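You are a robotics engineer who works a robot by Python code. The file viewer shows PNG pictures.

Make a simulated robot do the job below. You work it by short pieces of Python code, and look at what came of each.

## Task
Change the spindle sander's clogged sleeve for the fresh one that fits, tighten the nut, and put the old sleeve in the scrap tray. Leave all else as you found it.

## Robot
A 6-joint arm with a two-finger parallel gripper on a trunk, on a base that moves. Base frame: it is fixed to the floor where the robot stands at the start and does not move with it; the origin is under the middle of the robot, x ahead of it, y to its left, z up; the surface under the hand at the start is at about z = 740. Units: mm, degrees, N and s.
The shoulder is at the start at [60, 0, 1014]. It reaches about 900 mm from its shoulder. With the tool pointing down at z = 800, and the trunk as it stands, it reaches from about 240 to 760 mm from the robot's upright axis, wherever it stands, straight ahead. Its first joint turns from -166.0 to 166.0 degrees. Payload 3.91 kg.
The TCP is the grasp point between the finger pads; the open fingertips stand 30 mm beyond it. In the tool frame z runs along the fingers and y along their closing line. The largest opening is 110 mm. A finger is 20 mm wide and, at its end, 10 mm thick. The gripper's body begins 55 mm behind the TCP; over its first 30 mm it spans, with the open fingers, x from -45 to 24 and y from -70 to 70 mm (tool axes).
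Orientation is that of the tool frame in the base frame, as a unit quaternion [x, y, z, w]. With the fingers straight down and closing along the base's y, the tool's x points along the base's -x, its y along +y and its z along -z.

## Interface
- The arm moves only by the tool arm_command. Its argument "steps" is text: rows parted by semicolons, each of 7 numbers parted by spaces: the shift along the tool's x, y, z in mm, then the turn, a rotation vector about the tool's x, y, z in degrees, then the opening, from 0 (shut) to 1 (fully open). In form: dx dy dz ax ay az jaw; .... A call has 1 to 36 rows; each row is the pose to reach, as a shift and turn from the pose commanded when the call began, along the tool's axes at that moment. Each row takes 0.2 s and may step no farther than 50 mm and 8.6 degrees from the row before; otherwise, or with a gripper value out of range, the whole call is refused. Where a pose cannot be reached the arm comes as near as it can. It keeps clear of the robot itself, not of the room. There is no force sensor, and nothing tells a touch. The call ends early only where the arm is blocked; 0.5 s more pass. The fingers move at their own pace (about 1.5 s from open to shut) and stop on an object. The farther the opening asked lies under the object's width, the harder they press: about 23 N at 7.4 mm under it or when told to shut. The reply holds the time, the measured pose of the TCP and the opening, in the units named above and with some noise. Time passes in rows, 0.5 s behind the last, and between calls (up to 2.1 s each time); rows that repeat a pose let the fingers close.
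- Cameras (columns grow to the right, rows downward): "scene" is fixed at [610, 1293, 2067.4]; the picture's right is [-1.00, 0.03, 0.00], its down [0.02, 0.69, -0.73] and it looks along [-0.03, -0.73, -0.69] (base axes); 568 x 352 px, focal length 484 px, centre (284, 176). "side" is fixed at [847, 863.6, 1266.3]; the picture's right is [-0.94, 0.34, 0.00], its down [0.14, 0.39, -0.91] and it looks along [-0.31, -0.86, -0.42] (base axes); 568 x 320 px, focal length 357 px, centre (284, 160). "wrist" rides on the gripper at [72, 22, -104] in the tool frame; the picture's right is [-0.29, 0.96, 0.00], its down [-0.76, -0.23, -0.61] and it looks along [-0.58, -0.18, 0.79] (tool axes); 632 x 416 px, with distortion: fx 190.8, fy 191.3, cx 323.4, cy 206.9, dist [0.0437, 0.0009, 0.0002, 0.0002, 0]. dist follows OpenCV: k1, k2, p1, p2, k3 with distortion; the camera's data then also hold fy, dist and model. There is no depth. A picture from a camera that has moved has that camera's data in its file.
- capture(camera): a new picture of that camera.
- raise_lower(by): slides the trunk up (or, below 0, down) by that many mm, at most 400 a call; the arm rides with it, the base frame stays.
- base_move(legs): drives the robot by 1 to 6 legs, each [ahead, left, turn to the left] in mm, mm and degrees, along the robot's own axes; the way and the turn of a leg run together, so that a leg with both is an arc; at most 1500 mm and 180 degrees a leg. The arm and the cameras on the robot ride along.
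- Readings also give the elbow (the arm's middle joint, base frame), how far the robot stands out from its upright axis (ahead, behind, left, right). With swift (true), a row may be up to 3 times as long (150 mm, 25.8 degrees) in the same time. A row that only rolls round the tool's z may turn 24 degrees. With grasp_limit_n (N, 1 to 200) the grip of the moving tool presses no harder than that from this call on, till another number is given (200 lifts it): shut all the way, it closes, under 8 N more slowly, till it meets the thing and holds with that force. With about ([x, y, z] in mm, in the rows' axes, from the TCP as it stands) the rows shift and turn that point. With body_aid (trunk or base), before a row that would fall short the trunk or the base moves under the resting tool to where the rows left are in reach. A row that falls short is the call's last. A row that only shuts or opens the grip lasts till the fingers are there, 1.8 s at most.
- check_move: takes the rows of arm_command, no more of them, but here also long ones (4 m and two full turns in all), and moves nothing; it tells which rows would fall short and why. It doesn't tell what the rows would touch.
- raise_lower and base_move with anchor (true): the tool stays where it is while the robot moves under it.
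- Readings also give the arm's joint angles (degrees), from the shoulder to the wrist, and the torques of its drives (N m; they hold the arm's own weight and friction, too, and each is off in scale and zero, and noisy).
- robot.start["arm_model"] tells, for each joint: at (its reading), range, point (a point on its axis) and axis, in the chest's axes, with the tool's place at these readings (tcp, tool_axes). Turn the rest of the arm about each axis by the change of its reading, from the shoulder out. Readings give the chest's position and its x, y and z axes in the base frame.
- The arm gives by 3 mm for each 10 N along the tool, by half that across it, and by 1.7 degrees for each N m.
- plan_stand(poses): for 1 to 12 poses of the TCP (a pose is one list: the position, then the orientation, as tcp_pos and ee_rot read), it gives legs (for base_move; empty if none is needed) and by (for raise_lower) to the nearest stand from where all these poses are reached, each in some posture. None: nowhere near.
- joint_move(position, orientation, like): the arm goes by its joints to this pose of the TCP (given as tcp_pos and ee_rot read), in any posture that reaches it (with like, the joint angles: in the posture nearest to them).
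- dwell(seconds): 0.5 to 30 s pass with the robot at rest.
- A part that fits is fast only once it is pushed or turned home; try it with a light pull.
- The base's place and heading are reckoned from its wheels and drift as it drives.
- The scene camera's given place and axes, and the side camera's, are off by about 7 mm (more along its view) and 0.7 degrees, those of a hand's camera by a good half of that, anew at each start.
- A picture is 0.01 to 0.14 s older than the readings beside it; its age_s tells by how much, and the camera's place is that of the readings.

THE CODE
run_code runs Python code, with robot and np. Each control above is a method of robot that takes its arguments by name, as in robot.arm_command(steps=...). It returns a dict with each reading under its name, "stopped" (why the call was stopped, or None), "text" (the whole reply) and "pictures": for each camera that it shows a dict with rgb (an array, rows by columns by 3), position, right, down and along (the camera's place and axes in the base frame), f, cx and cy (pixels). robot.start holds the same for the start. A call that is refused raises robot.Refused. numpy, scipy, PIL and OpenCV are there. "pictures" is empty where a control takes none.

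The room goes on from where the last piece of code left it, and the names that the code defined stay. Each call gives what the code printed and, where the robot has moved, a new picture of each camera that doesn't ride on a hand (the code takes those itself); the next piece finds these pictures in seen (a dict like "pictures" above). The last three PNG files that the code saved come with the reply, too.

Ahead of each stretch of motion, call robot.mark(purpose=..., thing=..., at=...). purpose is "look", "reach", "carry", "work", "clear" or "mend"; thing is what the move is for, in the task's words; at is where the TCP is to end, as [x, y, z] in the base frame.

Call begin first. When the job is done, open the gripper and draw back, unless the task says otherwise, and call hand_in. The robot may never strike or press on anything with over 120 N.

Request:
begin()

```text
The code runs in /workdir/runs/start0.
clock: 0.0
tcp_pos: [276.5, -170.5, 1094.5]
ee_rot: [0.0, 1.0, 0.001, 0.0]
opening: 110.0
joint angles: [38.1, -3.6, 0.0, 101.5, 0.0, 82.1, -38.1]
joint torques: [0.06, -5.01, -0.36, -7.48, -0.05, 0.02, 0.01]
elbow: [19.3, 34.1, 1374.8]
trunk travel left (down, up): [-454.0, 136.0]
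robot x, y, heading: [0.7, -0.5, 0.1]
stands out: [331.0, 296.0, 296.0, 296.0]
chest position: [-0.0, 0.3, 1013.0]
chest axes: [[1.0, 0.0, 0.0], [0.0, 1.0, -0.0002], [0.0, 0.0002, 1.0]]
at 0 s; pictures: scene, side
```

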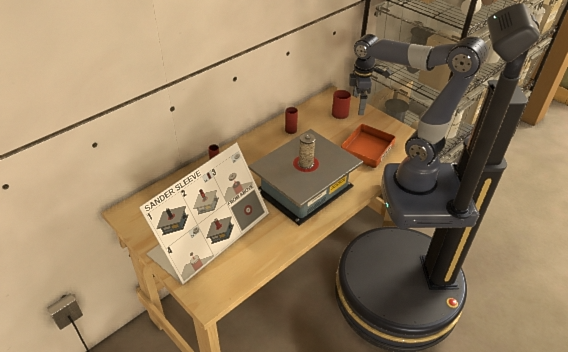

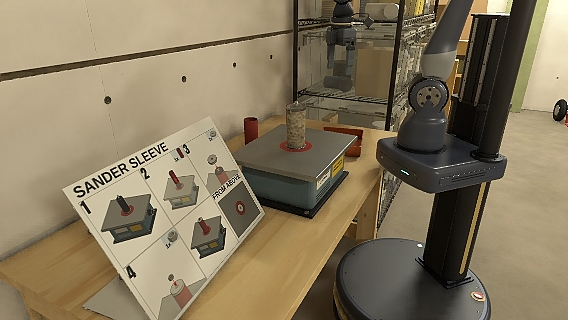

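```python
from PIL import Image
import cv2
print(robot.start.keys())
print(robot.start['arm_model'])
for k,v in robot.start['pictures'].items():
    print(k,{a:b for a,b in v.items() if a!='rgb'})
def sv(p,name,box=None,s=3):
    im=Image.fromarray(np.asarray(p['rgb']).astype(np.uint8)) if isinstance(p,dict) else Image.fromarray(p)
    if box: im=im.crop(box)
    im=im.resize((int(im.width*s),int(im.height*s)),Image.LANCZOS); im.save(name)
P=robot.start['pictures']
sv(P['scene'],'a.png',(130,60,430,300),5)
sv(P['side'],'b.png',(50,80,380,320),4.5)
r=robot.capture(camera='wrist')
w=r['pictures']['wrist']
print({a:b for a,b in w.items() if a!='rgb'})
sv(w,'c.png',None,2.2)
```

```text
dict_keys(['stopped', 'text', 'clock', 'tcp_pos', 'ee_rot', 'opening', 'joint angles', 'joint torques', 'elbow', 'trunk travel left (down, up)', 'robot x, y, heading', 'stands out', 'chest position', 'chest axes', 'pictures', 'arm_model'])
{'at': [38.14, -3.59, 0.0, 101.45, 0.0, 82.14, -38.14], 'range': [[-164.0, 164.0], [-84.0, 118.0], [0.0, 0.0], [2.0, 152.0], [-164.0, 164.0], [-115.0, 115.0], [-172.0, 172.0]], 'point': [[60.0, -0.2, -165.5], [60.0, -0.2, 0.2], [54.6, 4.0, 109.1], [18.5, 32.2, 361.6], [99.1, -31.0, 317.1], [277.1, -170.8, 285.8], [277.1, -170.8, 215.8]], 'axis': [[0.0, 0.0002, -1.0], [0.6176, 0.7865, 0.0002], [0.0, 0.0, 0.0], [0.6176, 0.7865, 0.0002], [0.7791, -0.6118, -0.1369], [0.6176, 0.7865, 0.0002], [0.0, 0.0002, -1.0]], 'slides': [False, False, False, False, False, False, False], 'tcp': [277.1, -170.7, 80.8], 'tool_axes': [[-1.0, 0.0, 0.0], [0.0, 1.0, 0.0002], [0.0, 0.0002, -1.0]]}
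scene {'position': array([ 610. , 1293. , 2067.4]), 'right': array([-0.9994,  0.0349,  0.    ]), 'down': array([ 0.024 ,  0.6859, -0.7273]), 'along': array([-0.0254, -0.7268, -0.6863]), 'f': 483.6, 'cx': 284.0, 'cy': 176.0, 'age_s': 0.054}
wrist {'position': array([ 205.6, -147.7, 1198.6]), 'right': array([ 0.2919,  0.9565, -0.0013]), 'down': array([ 0.7594, -0.2308,  0.6084]), 'along': array([ 0.5815, -0.1785, -0.7937]), 'f': 190.8, 'cx': 323.4, 'cy': 206.9, 'fy': 191.3, 'dist': array([0.0437, 0.0009, 0.0002, 0.0002, 0.    ]), 'model': 'radial', 'age_s': 0.049}
side {'position': array([ 847. ,  863.6, 1266.3]), 'right': array([-0.941 ,  0.3383,  0.    ]), 'down': array([ 0.1409,  0.3918, -0.9092]), 'along': array([-0.3076, -0.8556, -0.4164]), 'f': 357.0, 'cx': 284.0, 'cy': 160.0, 'age_s': 0.105}
{'position': array([ 205.6, -147.7, 1198.6]), 'right': array([ 0.2919,  0.9565, -0.0013]), 'down': array([ 0.7594, -0.2308,  0.6084]), 'along': array([ 0.5815, -0.1785, -0.7937]), 'f': 190.8, 'cx': 323.4, 'cy': 206.9, 'fy': 191.3, 'dist': array([0.0437, 0.0009, 0.0002, 0.0002, 0.    ]), 'model': 'radial', 'age_s': 0.049}
at 0 s; pictures: a.png, b.png, c.png
```

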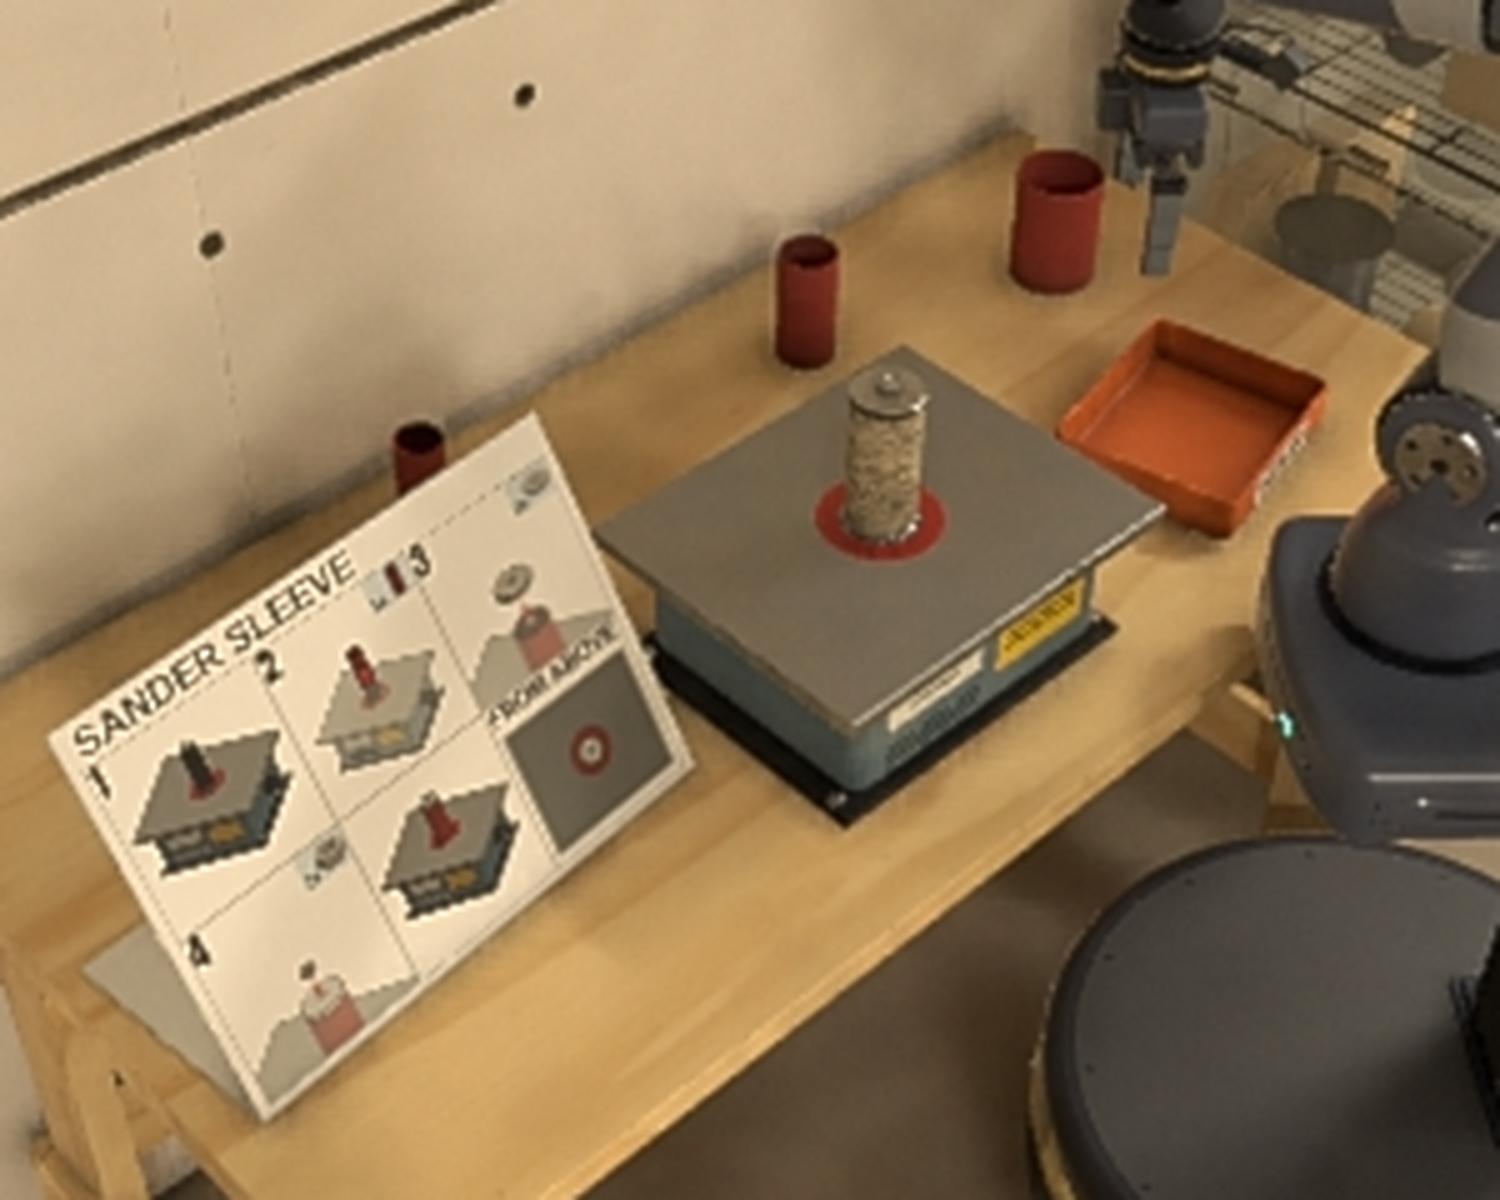

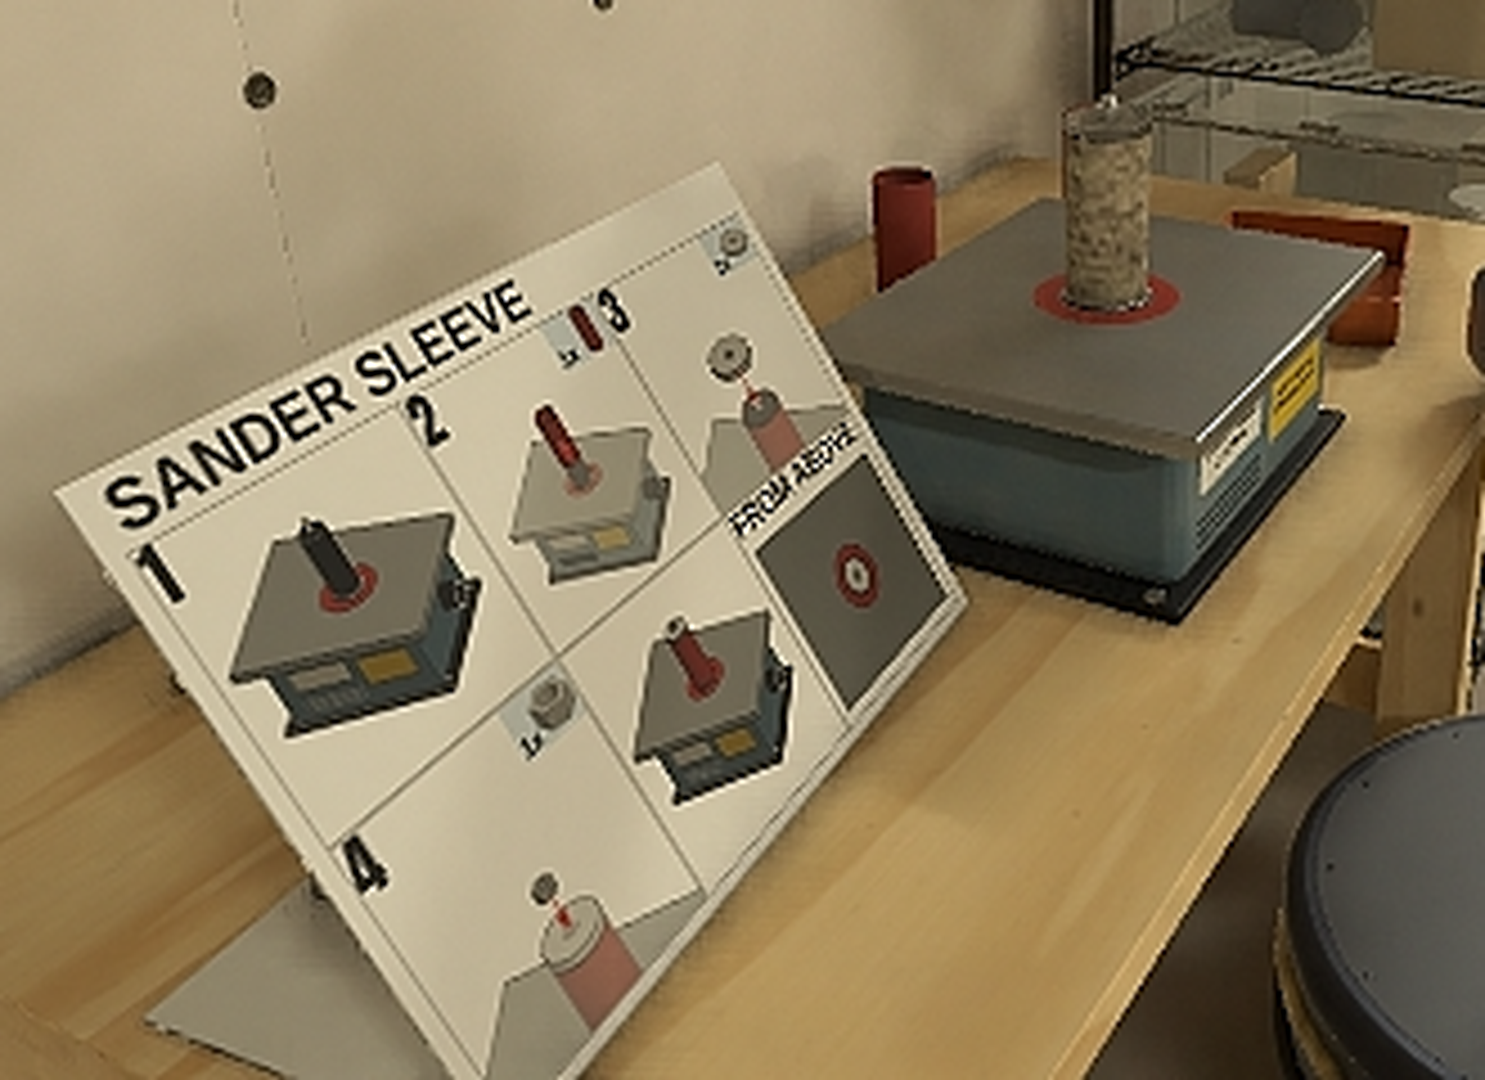

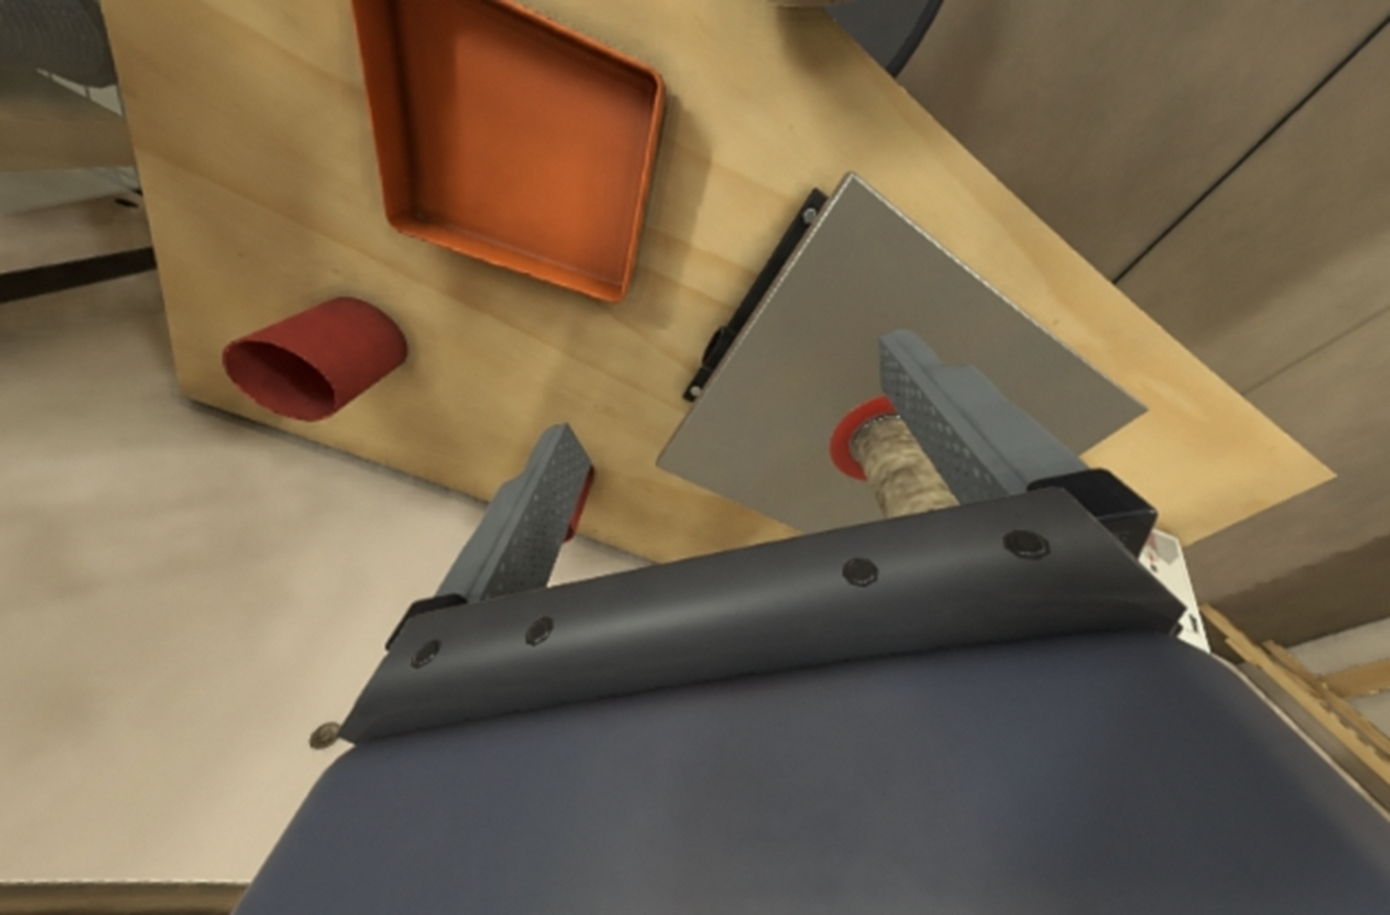

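```python
from scipy.spatial.transform import Rotation as Rot
def cap(cam,n=1):
    ims=[];p=None
    for i in range(n):
        r=robot.capture(camera=cam); p=r['pictures'][cam]; ims.append(np.asarray(p['rgb']).astype(float))
    p=dict(p); p['rgb']=np.clip(np.mean(ims,0)+0.5,0,255).astype(np.uint8); p['f32']=np.mean(ims,0); p['r']={k:v for k,v in r.items() if k!='pictures'}
    return p
def axes(p):
    R=np.array([p['right'],p['down'],p['along']],float)
    U,_,Vt=np.linalg.svd(R); return U@Vt
def ray(p,u,v):
    if 'dist' in p:
        K=np.array([[p['f'],0,p['cx']],[0,p['fy'],p['cy']],[0,0,1]])
        x,y=cv2.undistortPointsIter(np.array([[[u,v]]],float),K,np.array(p['dist']),None,None,(3,100,1e-9))[0,0]
    else: x=(u-p['cx'])/p['f']; y=(v-p['cy'])/p['f']
    d=axes(p).T@np.array([x,y,1]); return np.array(p['position'],float),d/np.linalg.norm(d)
def proj(p,X):
    X=np.atleast_2d(np.array(X,float)); c=(X-p['position'])@axes(p).T
    x=c[:,0]/c[:,2]; y=c[:,1]/c[:,2]
    if 'dist' in p:
        k1,k2,p1,p2,k3=p['dist']; r2=x*x+y*y; g=1+k1*r2+k2*r2*r2+k3*r2**3
        xd=x*g+2*p1*x*y+p2*(r2+2*x*x); yd=y*g+p1*(r2+2*y*y)+2*p2*x*y
        return np.c_[p['cx']+p['f']*xd,p['cy']+p['fy']*yd]
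    return np.c_[p['cx']+p['f']*x,p['cy']+p['f']*y]
def onz(p,u,v,z):
    o,d=ray(p,u,v); return o+d*(z-o[2])/d[2]
def tri(*obs):
    A=np.zeros((3,3));b=np.zeros(3);rs=[ray(*o) for o in obs]
    for o,d in rs: M=np.eye(3)-np.outer(d,d);A+=M;b+=M@o
    X=np.linalg.solve(A,b); return X.round(1),[round(float(np.linalg.norm(np.cross(X-o,d))),1) for o,d in rs]
from PIL import ImageDraw
def zoom(p,name,box,s=10,step=10,pts=None):
    im=Image.fromarray(p['rgb']).crop(box); im=im.resize((int(im.width*s),int(im.height*s)),Image.BICUBIC)
    d=ImageDraw.Draw(im)
    for u in range((box[0]//step+1)*step,box[2],step):
        x=(u-box[0])*s; d.line([x,0,x,10],fill=(0,255,255)); d.text((x+2,10),str(u),fill=(0,255,255))
    for v in range((box[1]//step+1)*step,box[3],step):
        y=(v-box[1])*s; d.line([0,y,10,y],fill=(0,255,255)); d.text((12,y-4),str(v),fill=(0,255,255))
    if pts is not None:
        for u,v in pts:
            x=(u-box[0])*s;y=(v-box[1])*s; d.ellipse([x-1.5,y-1.5,x+1.5,y+1.5],fill=(0,255,0))
    im.save(name)
S0=cap('scene',8); D0=cap('side',8); W0=cap('wrist',4)
print(W0['r']['clock'])
zoom(S0,'a.png',(245,80,400,230),9)
zoom(D0,'b.png',(230,85,370,225),10)
zoom(D0,'c.png',(60,110,270,320),6.5)
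```

```text
Traceback (most recent call last):
  File "code2", line 45, in <module>
    print(W0['r']['clock'])
          ~~~~~~~^^^^^^^^^
KeyError: 'clock'
at 0 s; pictures: none, as the robot has not moved
```

```python
print(W0['r'])
zoom(S0,'a.png',(245,80,400,230),9)
zoom(D0,'b.png',(230,85,370,225),10)
zoom(D0,'c.png',(60,110,270,320),6.5)
```

```text
{'stopped': None, 'text': 'taken', 'taken': ''}
at 0 s; pictures: a.png, b.png, c.png
```

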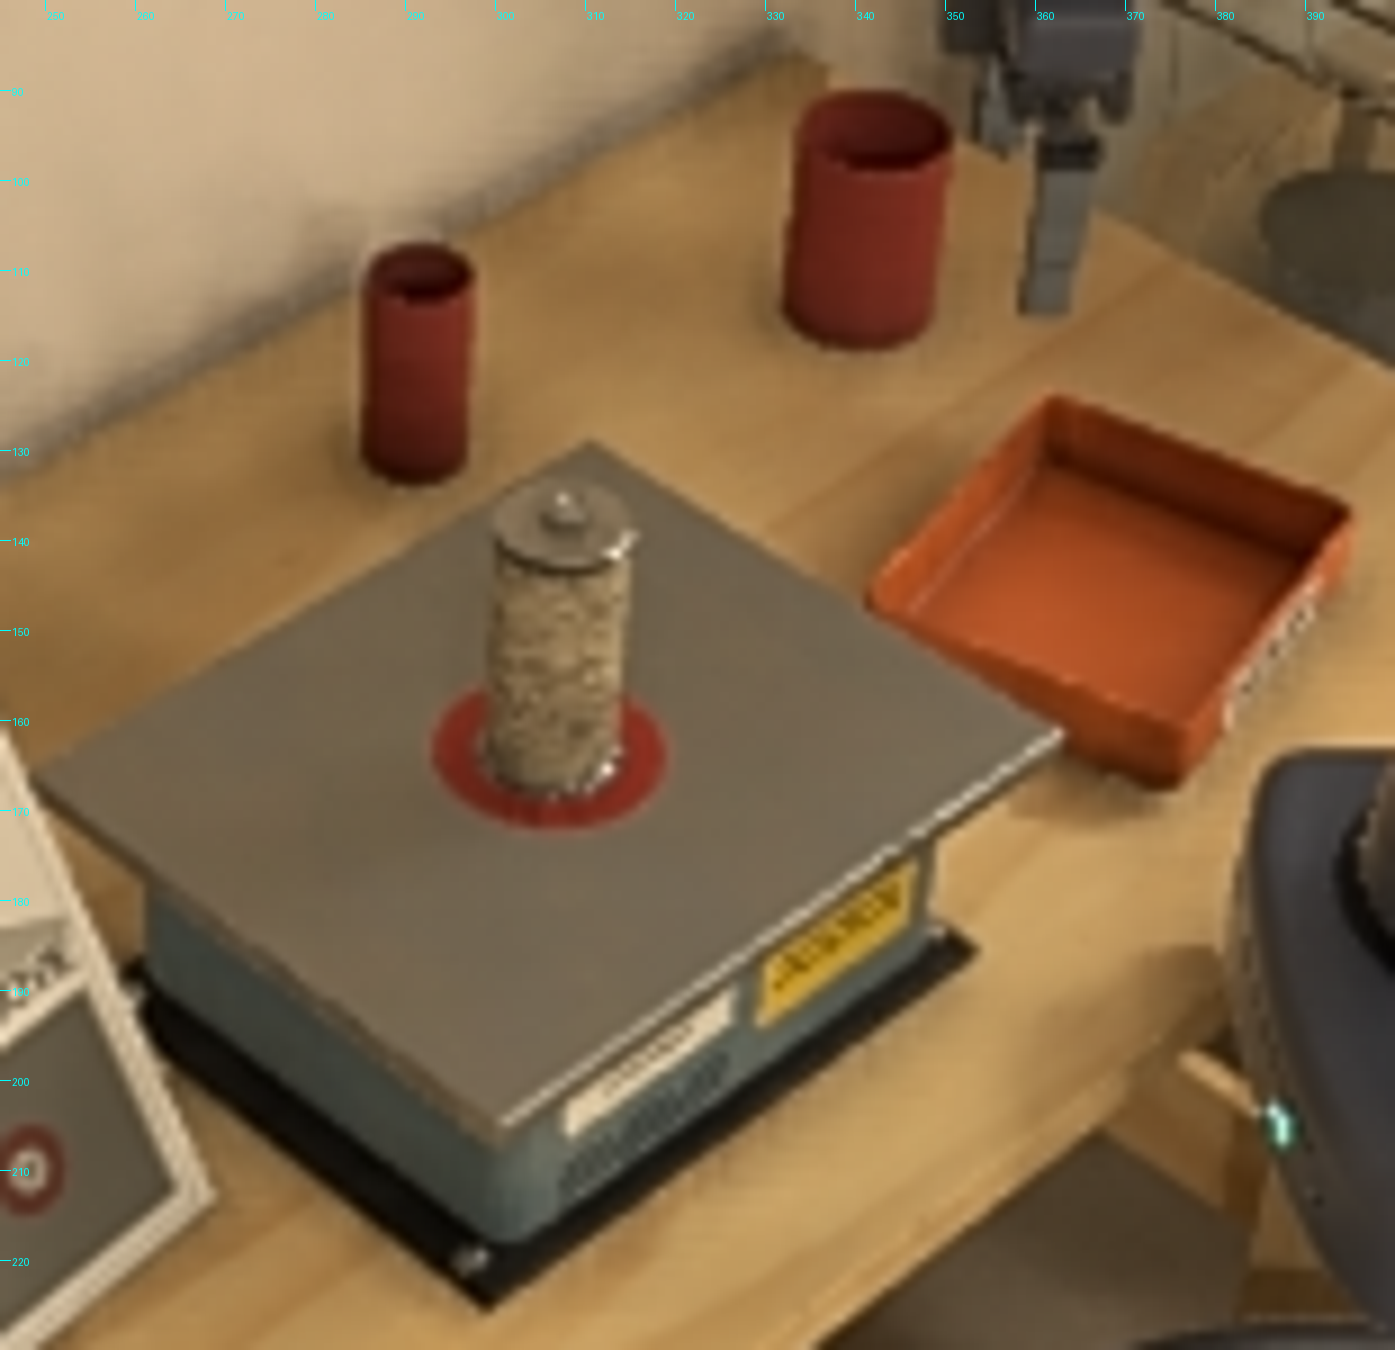

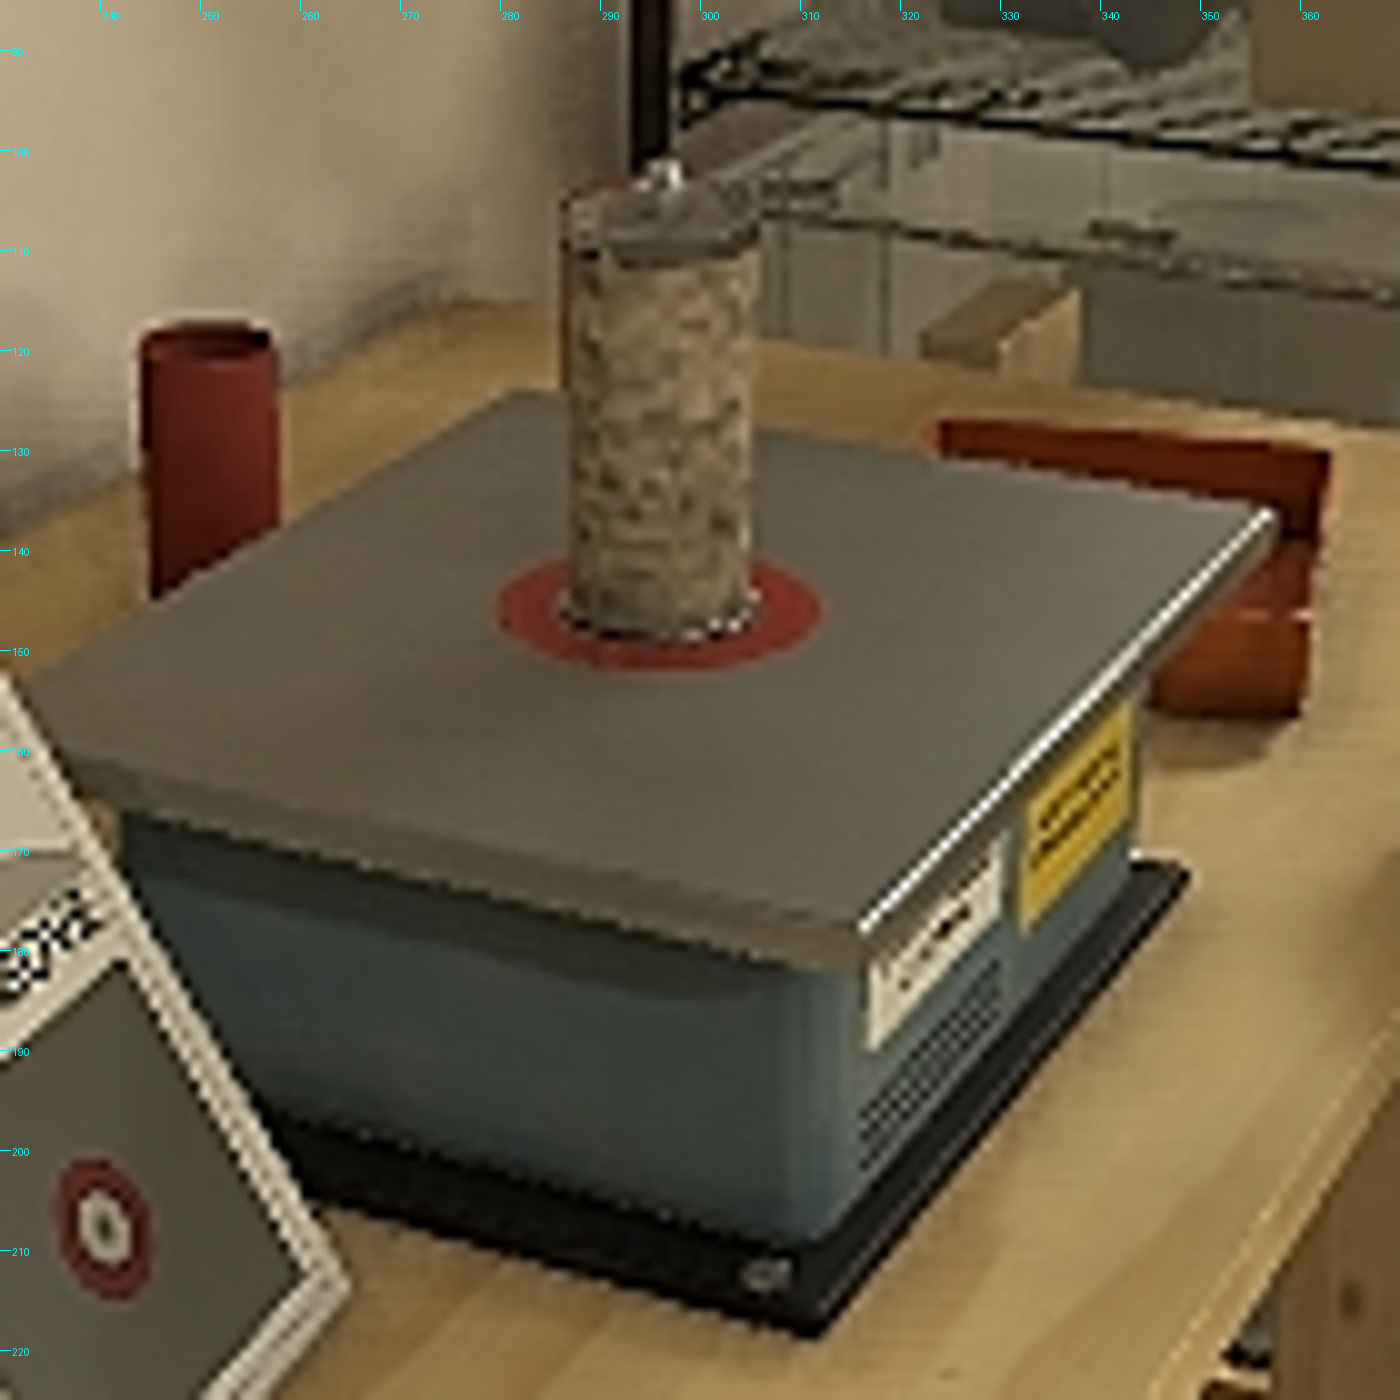

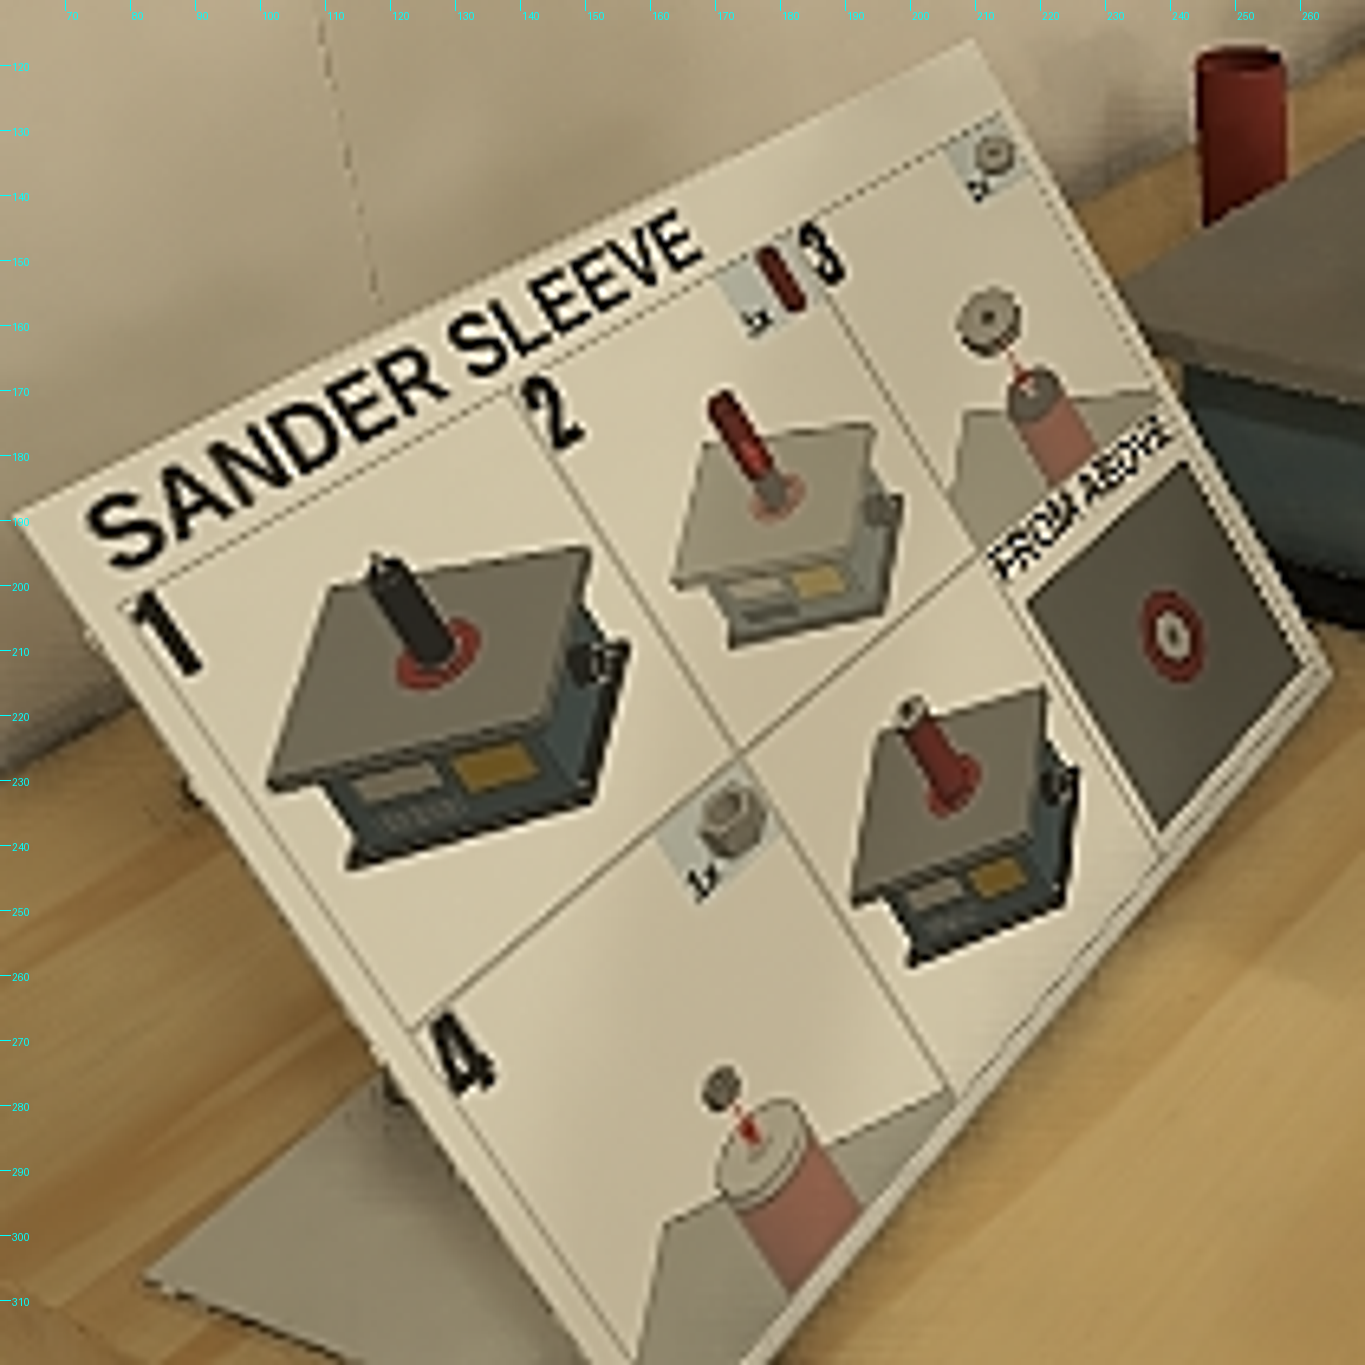

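```python
print('far',tri((S0,310.5,128.8),(D0,281.3,123.8),(W0,298.6,210.5)),tri((S0,310.5,128.8),(W0,298.6,210.5)))
print('right',tri((S0,363,161.3),(D0,357.2,136),(W0,386.4,78.2)),tri((S0,363,161.3),(W0,386.4,78.2)))
print('near',tri((S0,300.3,205),(D0,315.8,177.6),(W0,521.8,185.9)),tri((S0,300.3,205),(W0,521.8,185.9)))
print('ring',tri((S0,306.2,163.7),(D0,296,145.7)))
print('washer top',tri((S0,307.6,138.2),(D0,296.3,106.3)))
print('stud top',tri((S0,307.6,134.8),(D0,296.5,101.3)))
print('mid sleeve top',tri((S0,291.6,110),(D0,250.7,119)))
for n,(u,v) in dict(mid=(291,129.5),big=(340.5,113.8)).items(): print(n,onz(S0,u,v,740))
zoom(W0,'a.png',(80,0,560,260),3,20)
zoom(S0,'b.png',(190,125,250,185),15)
```

```text
far (array([ 447.8, -278.9,  852.7]), [5.5, 1.7, 5.2]) (array([ 449.2, -280.7,  849.8]), [5.1, 5.1])
right (array([260.5, -66.8, 855. ]), [4.7, 4.4, 4.1]) (array([260. , -66.2, 849.6]), [3.0, 3.0])
near (array([514. , 163.4, 864.4]), [1.4, 1.6, 0.7]) (array([514.9, 163.7, 863.1]), [0.0, 0.0])
ring (array([481. , -46.9, 863.3]), [0.9, 0.9])
washer top (array([479.9, -50.8, 982.3]), [1.4, 1.4])
stud top (array([479.9, -51.1, 997. ]), [0.8, 0.8])
mid sleeve top (array([ 517.4, -434.3,  831.3]), [1.1, 1.1])
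mid [ 519.20198416 -413.19500057  740.        ]
big [ 284.77823066 -523.01078911  740.        ]
at 0 s; pictures: a.png, b.png
```

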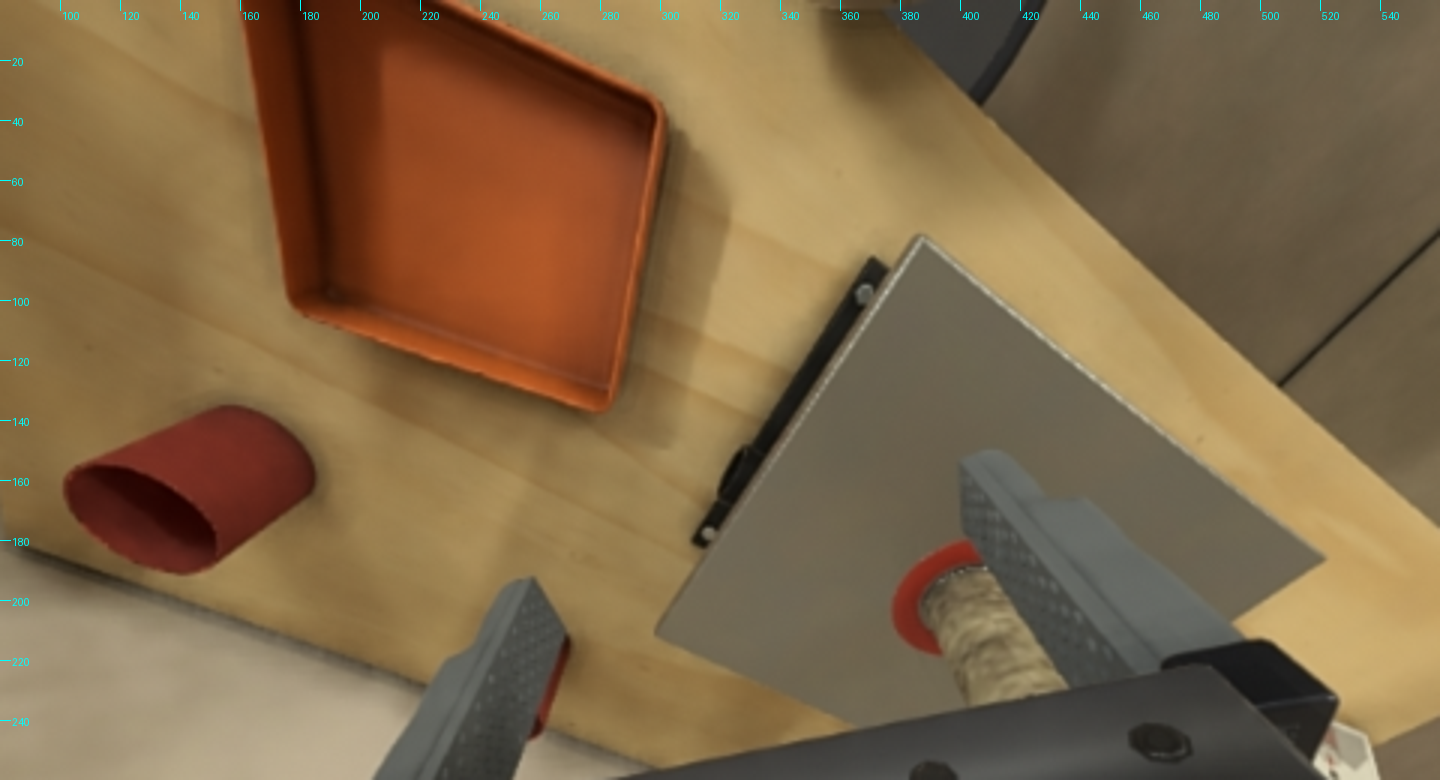

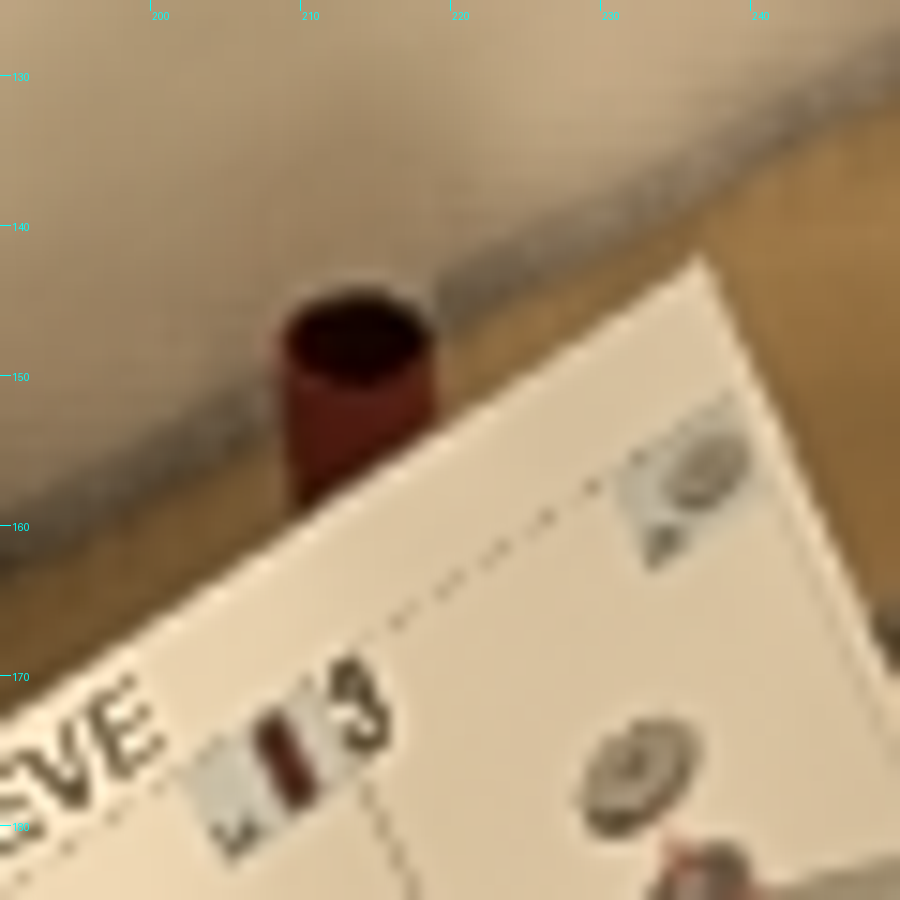

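```python
def rect(p,quad,w=600,h=300):
    M=cv2.getPerspectiveTransform(np.float32([[0,0],[w,0],[w,h],[0,h]]),np.float32(quad)-0.5)
    return cv2.warpPerspective(p['rgb'],M,(w,h),flags=cv2.INTER_LANCZOS4|cv2.WARP_INVERSE_MAP)
a=rect(D0,[(332.6,165.5),(343.4,154.5),(343,167),(332,178.7)])
b=rect(S0,[(329.5,186),(347,174.8),(346.3,182.5),(328.8,194.5)])
c=rect(D0,[(316.7,181),(330.5,167.5),(330,176.5),(316.7,190.3)])
d=rect(S0,[(308,201.5),(327,189),(326.5,194),(307.8,206.5)])
Image.fromarray(np.vstack([np.hstack([a,b]),np.hstack([c,d])])).save('a.png')
st=robot.start
def pose(r): return np.array(r['tcp_pos'],float),Rot.from_quat(r['ee_rot']).as_matrix()
p0,R0=pose(st)
pts=[p0+R0@np.array([x,y,z]) for x in(-10,10) for y in(-65,-55,55,65) for z in (30,)]
pts+=[p0+R0@np.array([x,y,z]) for x in(-10,10) for y in(-55,55) for z in (0,-30)]
zoom(W0,'b.png',(170,130,530,300),4,20,proj(W0,pts))
print(R0.T@(W0['position']-p0), axes(W0)@R0)
```

```text
[  70.9          23.00815419 -104.05419185] [[-0.29183019  0.95646468  0.00323423]
 [-0.75937053 -0.22963554 -0.60878889]
 [-0.58154238 -0.18011895  0.79332567]]
at 0 s; pictures: a.png, b.png
```

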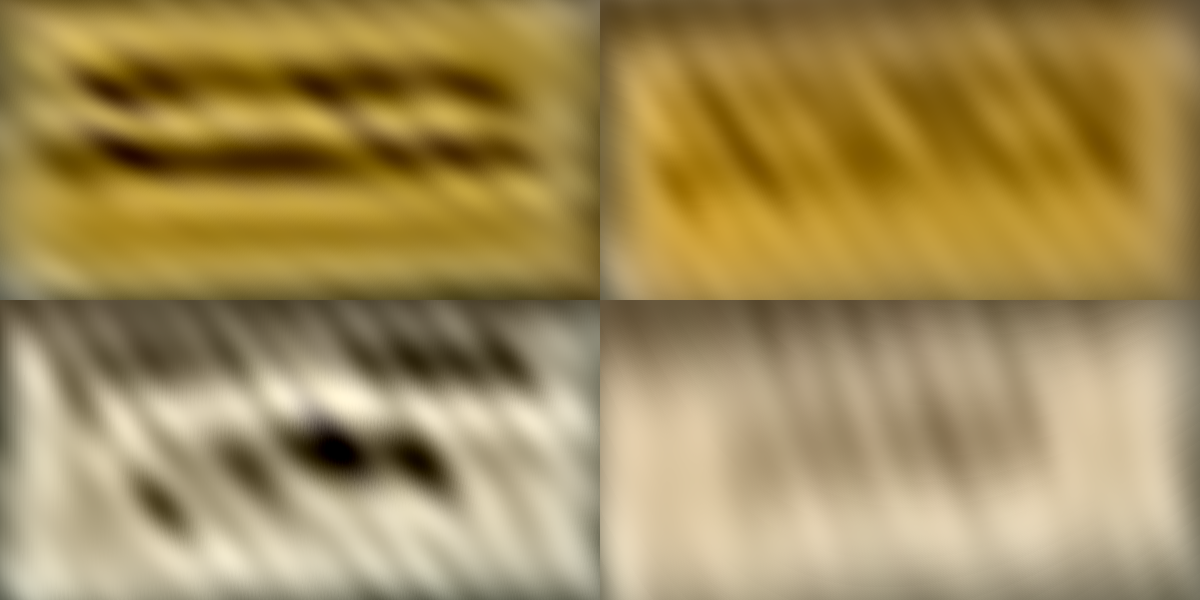

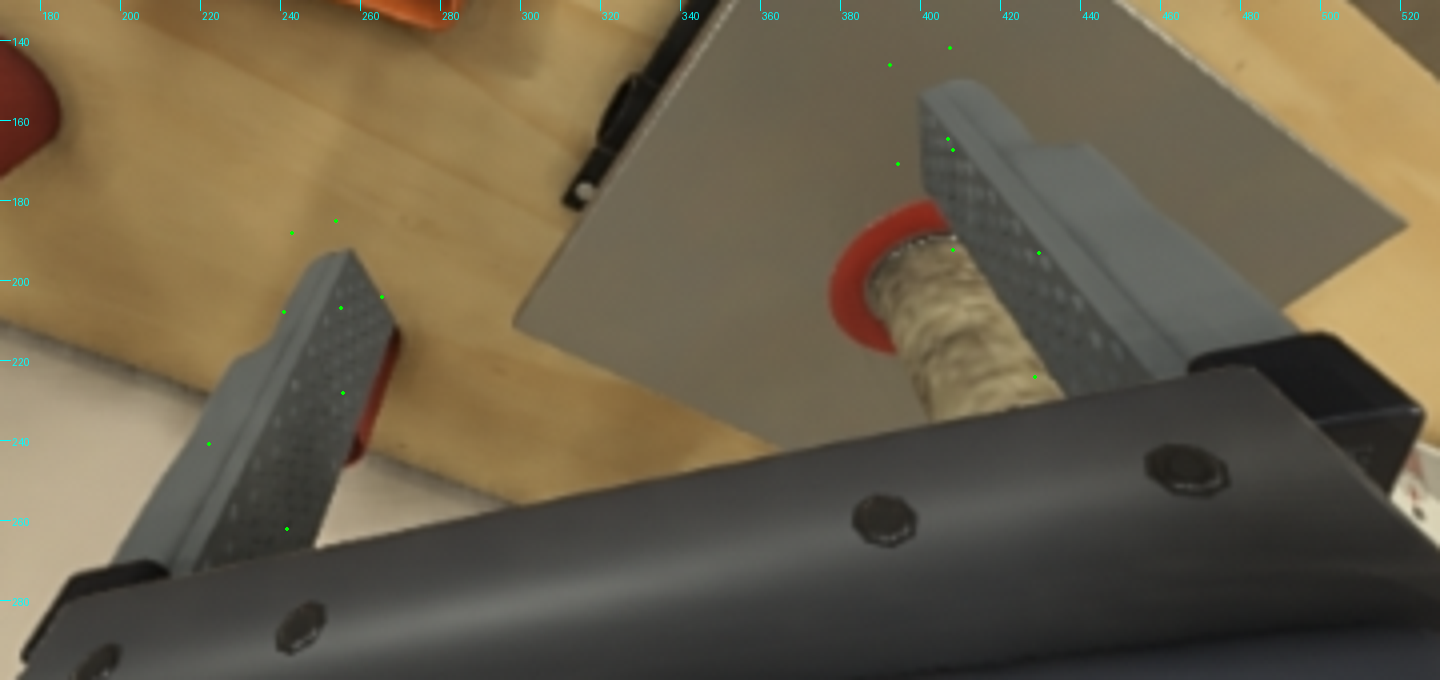

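```python
for i in range(4):
    q=robot.capture(camera='wrist')['pictures']['wrist']; print(q['position'],q['right'],q['along'])
RD=np.diag([-1.,1,-1])
def Ryaw(a): return Rot.from_euler('z',a,degrees=True).as_matrix()@RD
CMD=dict(p=np.array([277.1,-170.5,1094.0]),yaw=0.0,jaw=1.0)
def rows_for(path):
    R=Ryaw(CMD['yaw']); out=[]
    for p,yaw,j in path:
        d=R.T@(np.array(p,float)-CMD['p'])
        out.append('%.2f %.2f %.2f 0 0 %.2f %.4f'%(*d,-(yaw-CMD['yaw']),j))
    return '; '.join(out)
def seg(a,b,v=40,w=8.4,n=None,ease=False):
    pa,pb=np.array(a[0],float),np.array(b[0],float)
    if n is None: n=max(1,int(np.ceil(max(np.linalg.norm(pb-pa)/v,abs(b[1]-a[1])/w)-1e-6)))
    ts=np.arange(1,n+1)/n
    if ease: ts=0.5*ts+0.5*(3*ts**2-2*ts**3)
    return [(pa+(pb-pa)*t,a[1]+(b[1]-a[1])*t,a[2]+(b[2]-a[2])*t) for t in ts]
def cur(): return (CMD['p'].copy(),CMD['yaw'],CMD['jaw'])
LOG=[]
def show(r):
    p,R=pose(r); yaw=np.degrees(np.arctan2(-R[1,0],-R[0,0]))
    print('t',r.get('clock'),'stop',r['stopped'],'tcp',p,'cmd',CMD['p'].round(1),'yaw %.1f cmd %.1f'%(yaw,CMD['yaw']),'toolz',R[:,2].round(4),'open',r['opening'])
    print('   j',r['joint angles'],'tq',r['joint torques'],'chest',r['chest position'][2])
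def run(path,**kw):
    r=robot.arm_command(steps=rows_for(path),**kw)
    CMD.update(p=np.array(path[-1][0],float),yaw=path[-1][1],jaw=path[-1][2])
    LOG.append(r); show(r)
    if r['stopped']: print(r['text'])
    return r
path=seg(cur(),((450,-67,1080),-60,0.6))
print(robot.check_move(steps=rows_for(path))['text'])
path2=path+seg(path[-1],((480,-49,1055),-160,0.35))+[((480,-49,1010),-160,0.35)]+[((480,-49,1010),-160+80*k,0.35) for k in range(1,5)]
print(robot.check_move(steps=rows_for(path2))['text'])
```

```text
[ 205.6 -147.7 1198.6] [ 0.2919  0.9565 -0.0013] [ 0.5815 -0.1785 -0.7937]
[ 205.6 -147.7 1198.6] [ 0.2919  0.9565 -0.0013] [ 0.5815 -0.1785 -0.7937]
[ 205.6 -147.7 1198.6] [ 0.2919  0.9565 -0.0013] [ 0.5815 -0.1785 -0.7937]
[ 205.6 -147.7 1198.6] [ 0.2919  0.9565 -0.0013] [ 0.5815 -0.1785 -0.7937]
every row is in reach
every row is in reach
at 0 s; pictures: scene, side
```

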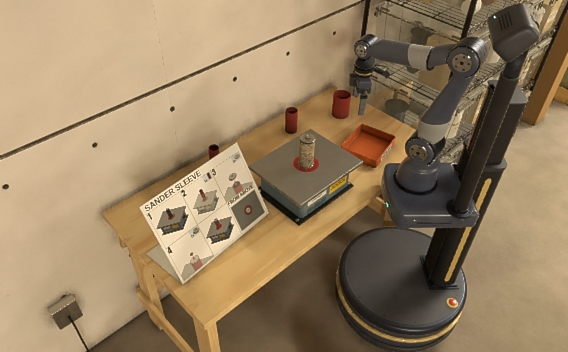

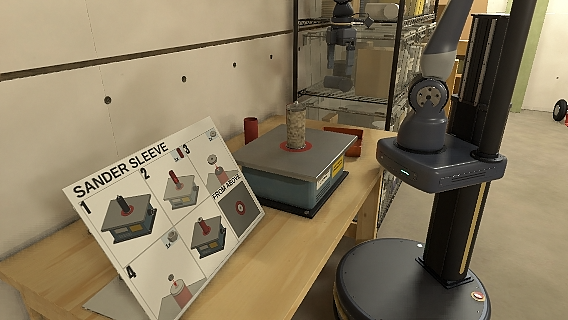

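```python
robot.mark(purpose='reach',thing='nut',at=[480,-49,1015])
r1=run(seg(cur(),((450,-67,1080),-60,0.6)))
W1=cap('wrist',4)
print({a:b for a,b in W1.items() if a not in('rgb','f32')})
p1,R1=pose(r1); print(R1.T@(W1['position']-p1), axes(W1)@R1)
sv(W1,'a.png',None,2.2)
zoom(W1,'b.png',(250,70,430,230),8,10)
```

```text
t 2.2 stop None tcp [ 450.9  -66.  1081.2] cmd [ 450.  -67. 1080.] yaw -60.0 cmd -60.0 toolz [ 0.0025 -0.0037 -1.    ] open 65.9
   j [9.6, 15.7, 0.0, 84.1, -0.1, 80.1, 50.4] tq [-0.32, -11.26, 0.19, -7.25, 0.0, -0.05, 0.1] chest 1013.0
{'position': array([ 434.2,    8.3, 1184.5]), 'right': array([9.737e-01, 2.277e-01, 7.000e-04]), 'down': array([ 0.1799, -0.7709,  0.611 ]), 'along': array([ 0.1396, -0.5949, -0.7917]), 'f': 190.8, 'cx': 323.4, 'cy': 206.9, 'fy': 191.3, 'dist': array([0.0437, 0.0009, 0.0002, 0.0002, 0.    ]), 'model': 'radial', 'age_s': 0.019, 'r': {'stopped': None, 'text': 'taken', 'taken': ''}}
[  72.23440384   22.71325712 -103.61741578] [[-2.89640947e-01  9.57134948e-01  9.01988520e-04]
 [-7.60298509e-01 -2.29503124e-01 -6.07679597e-01]
 [-5.81424370e-01 -1.76694675e-01  7.94181776e-01]]
at 2 s; pictures: scene, side, a.png, b.png
```

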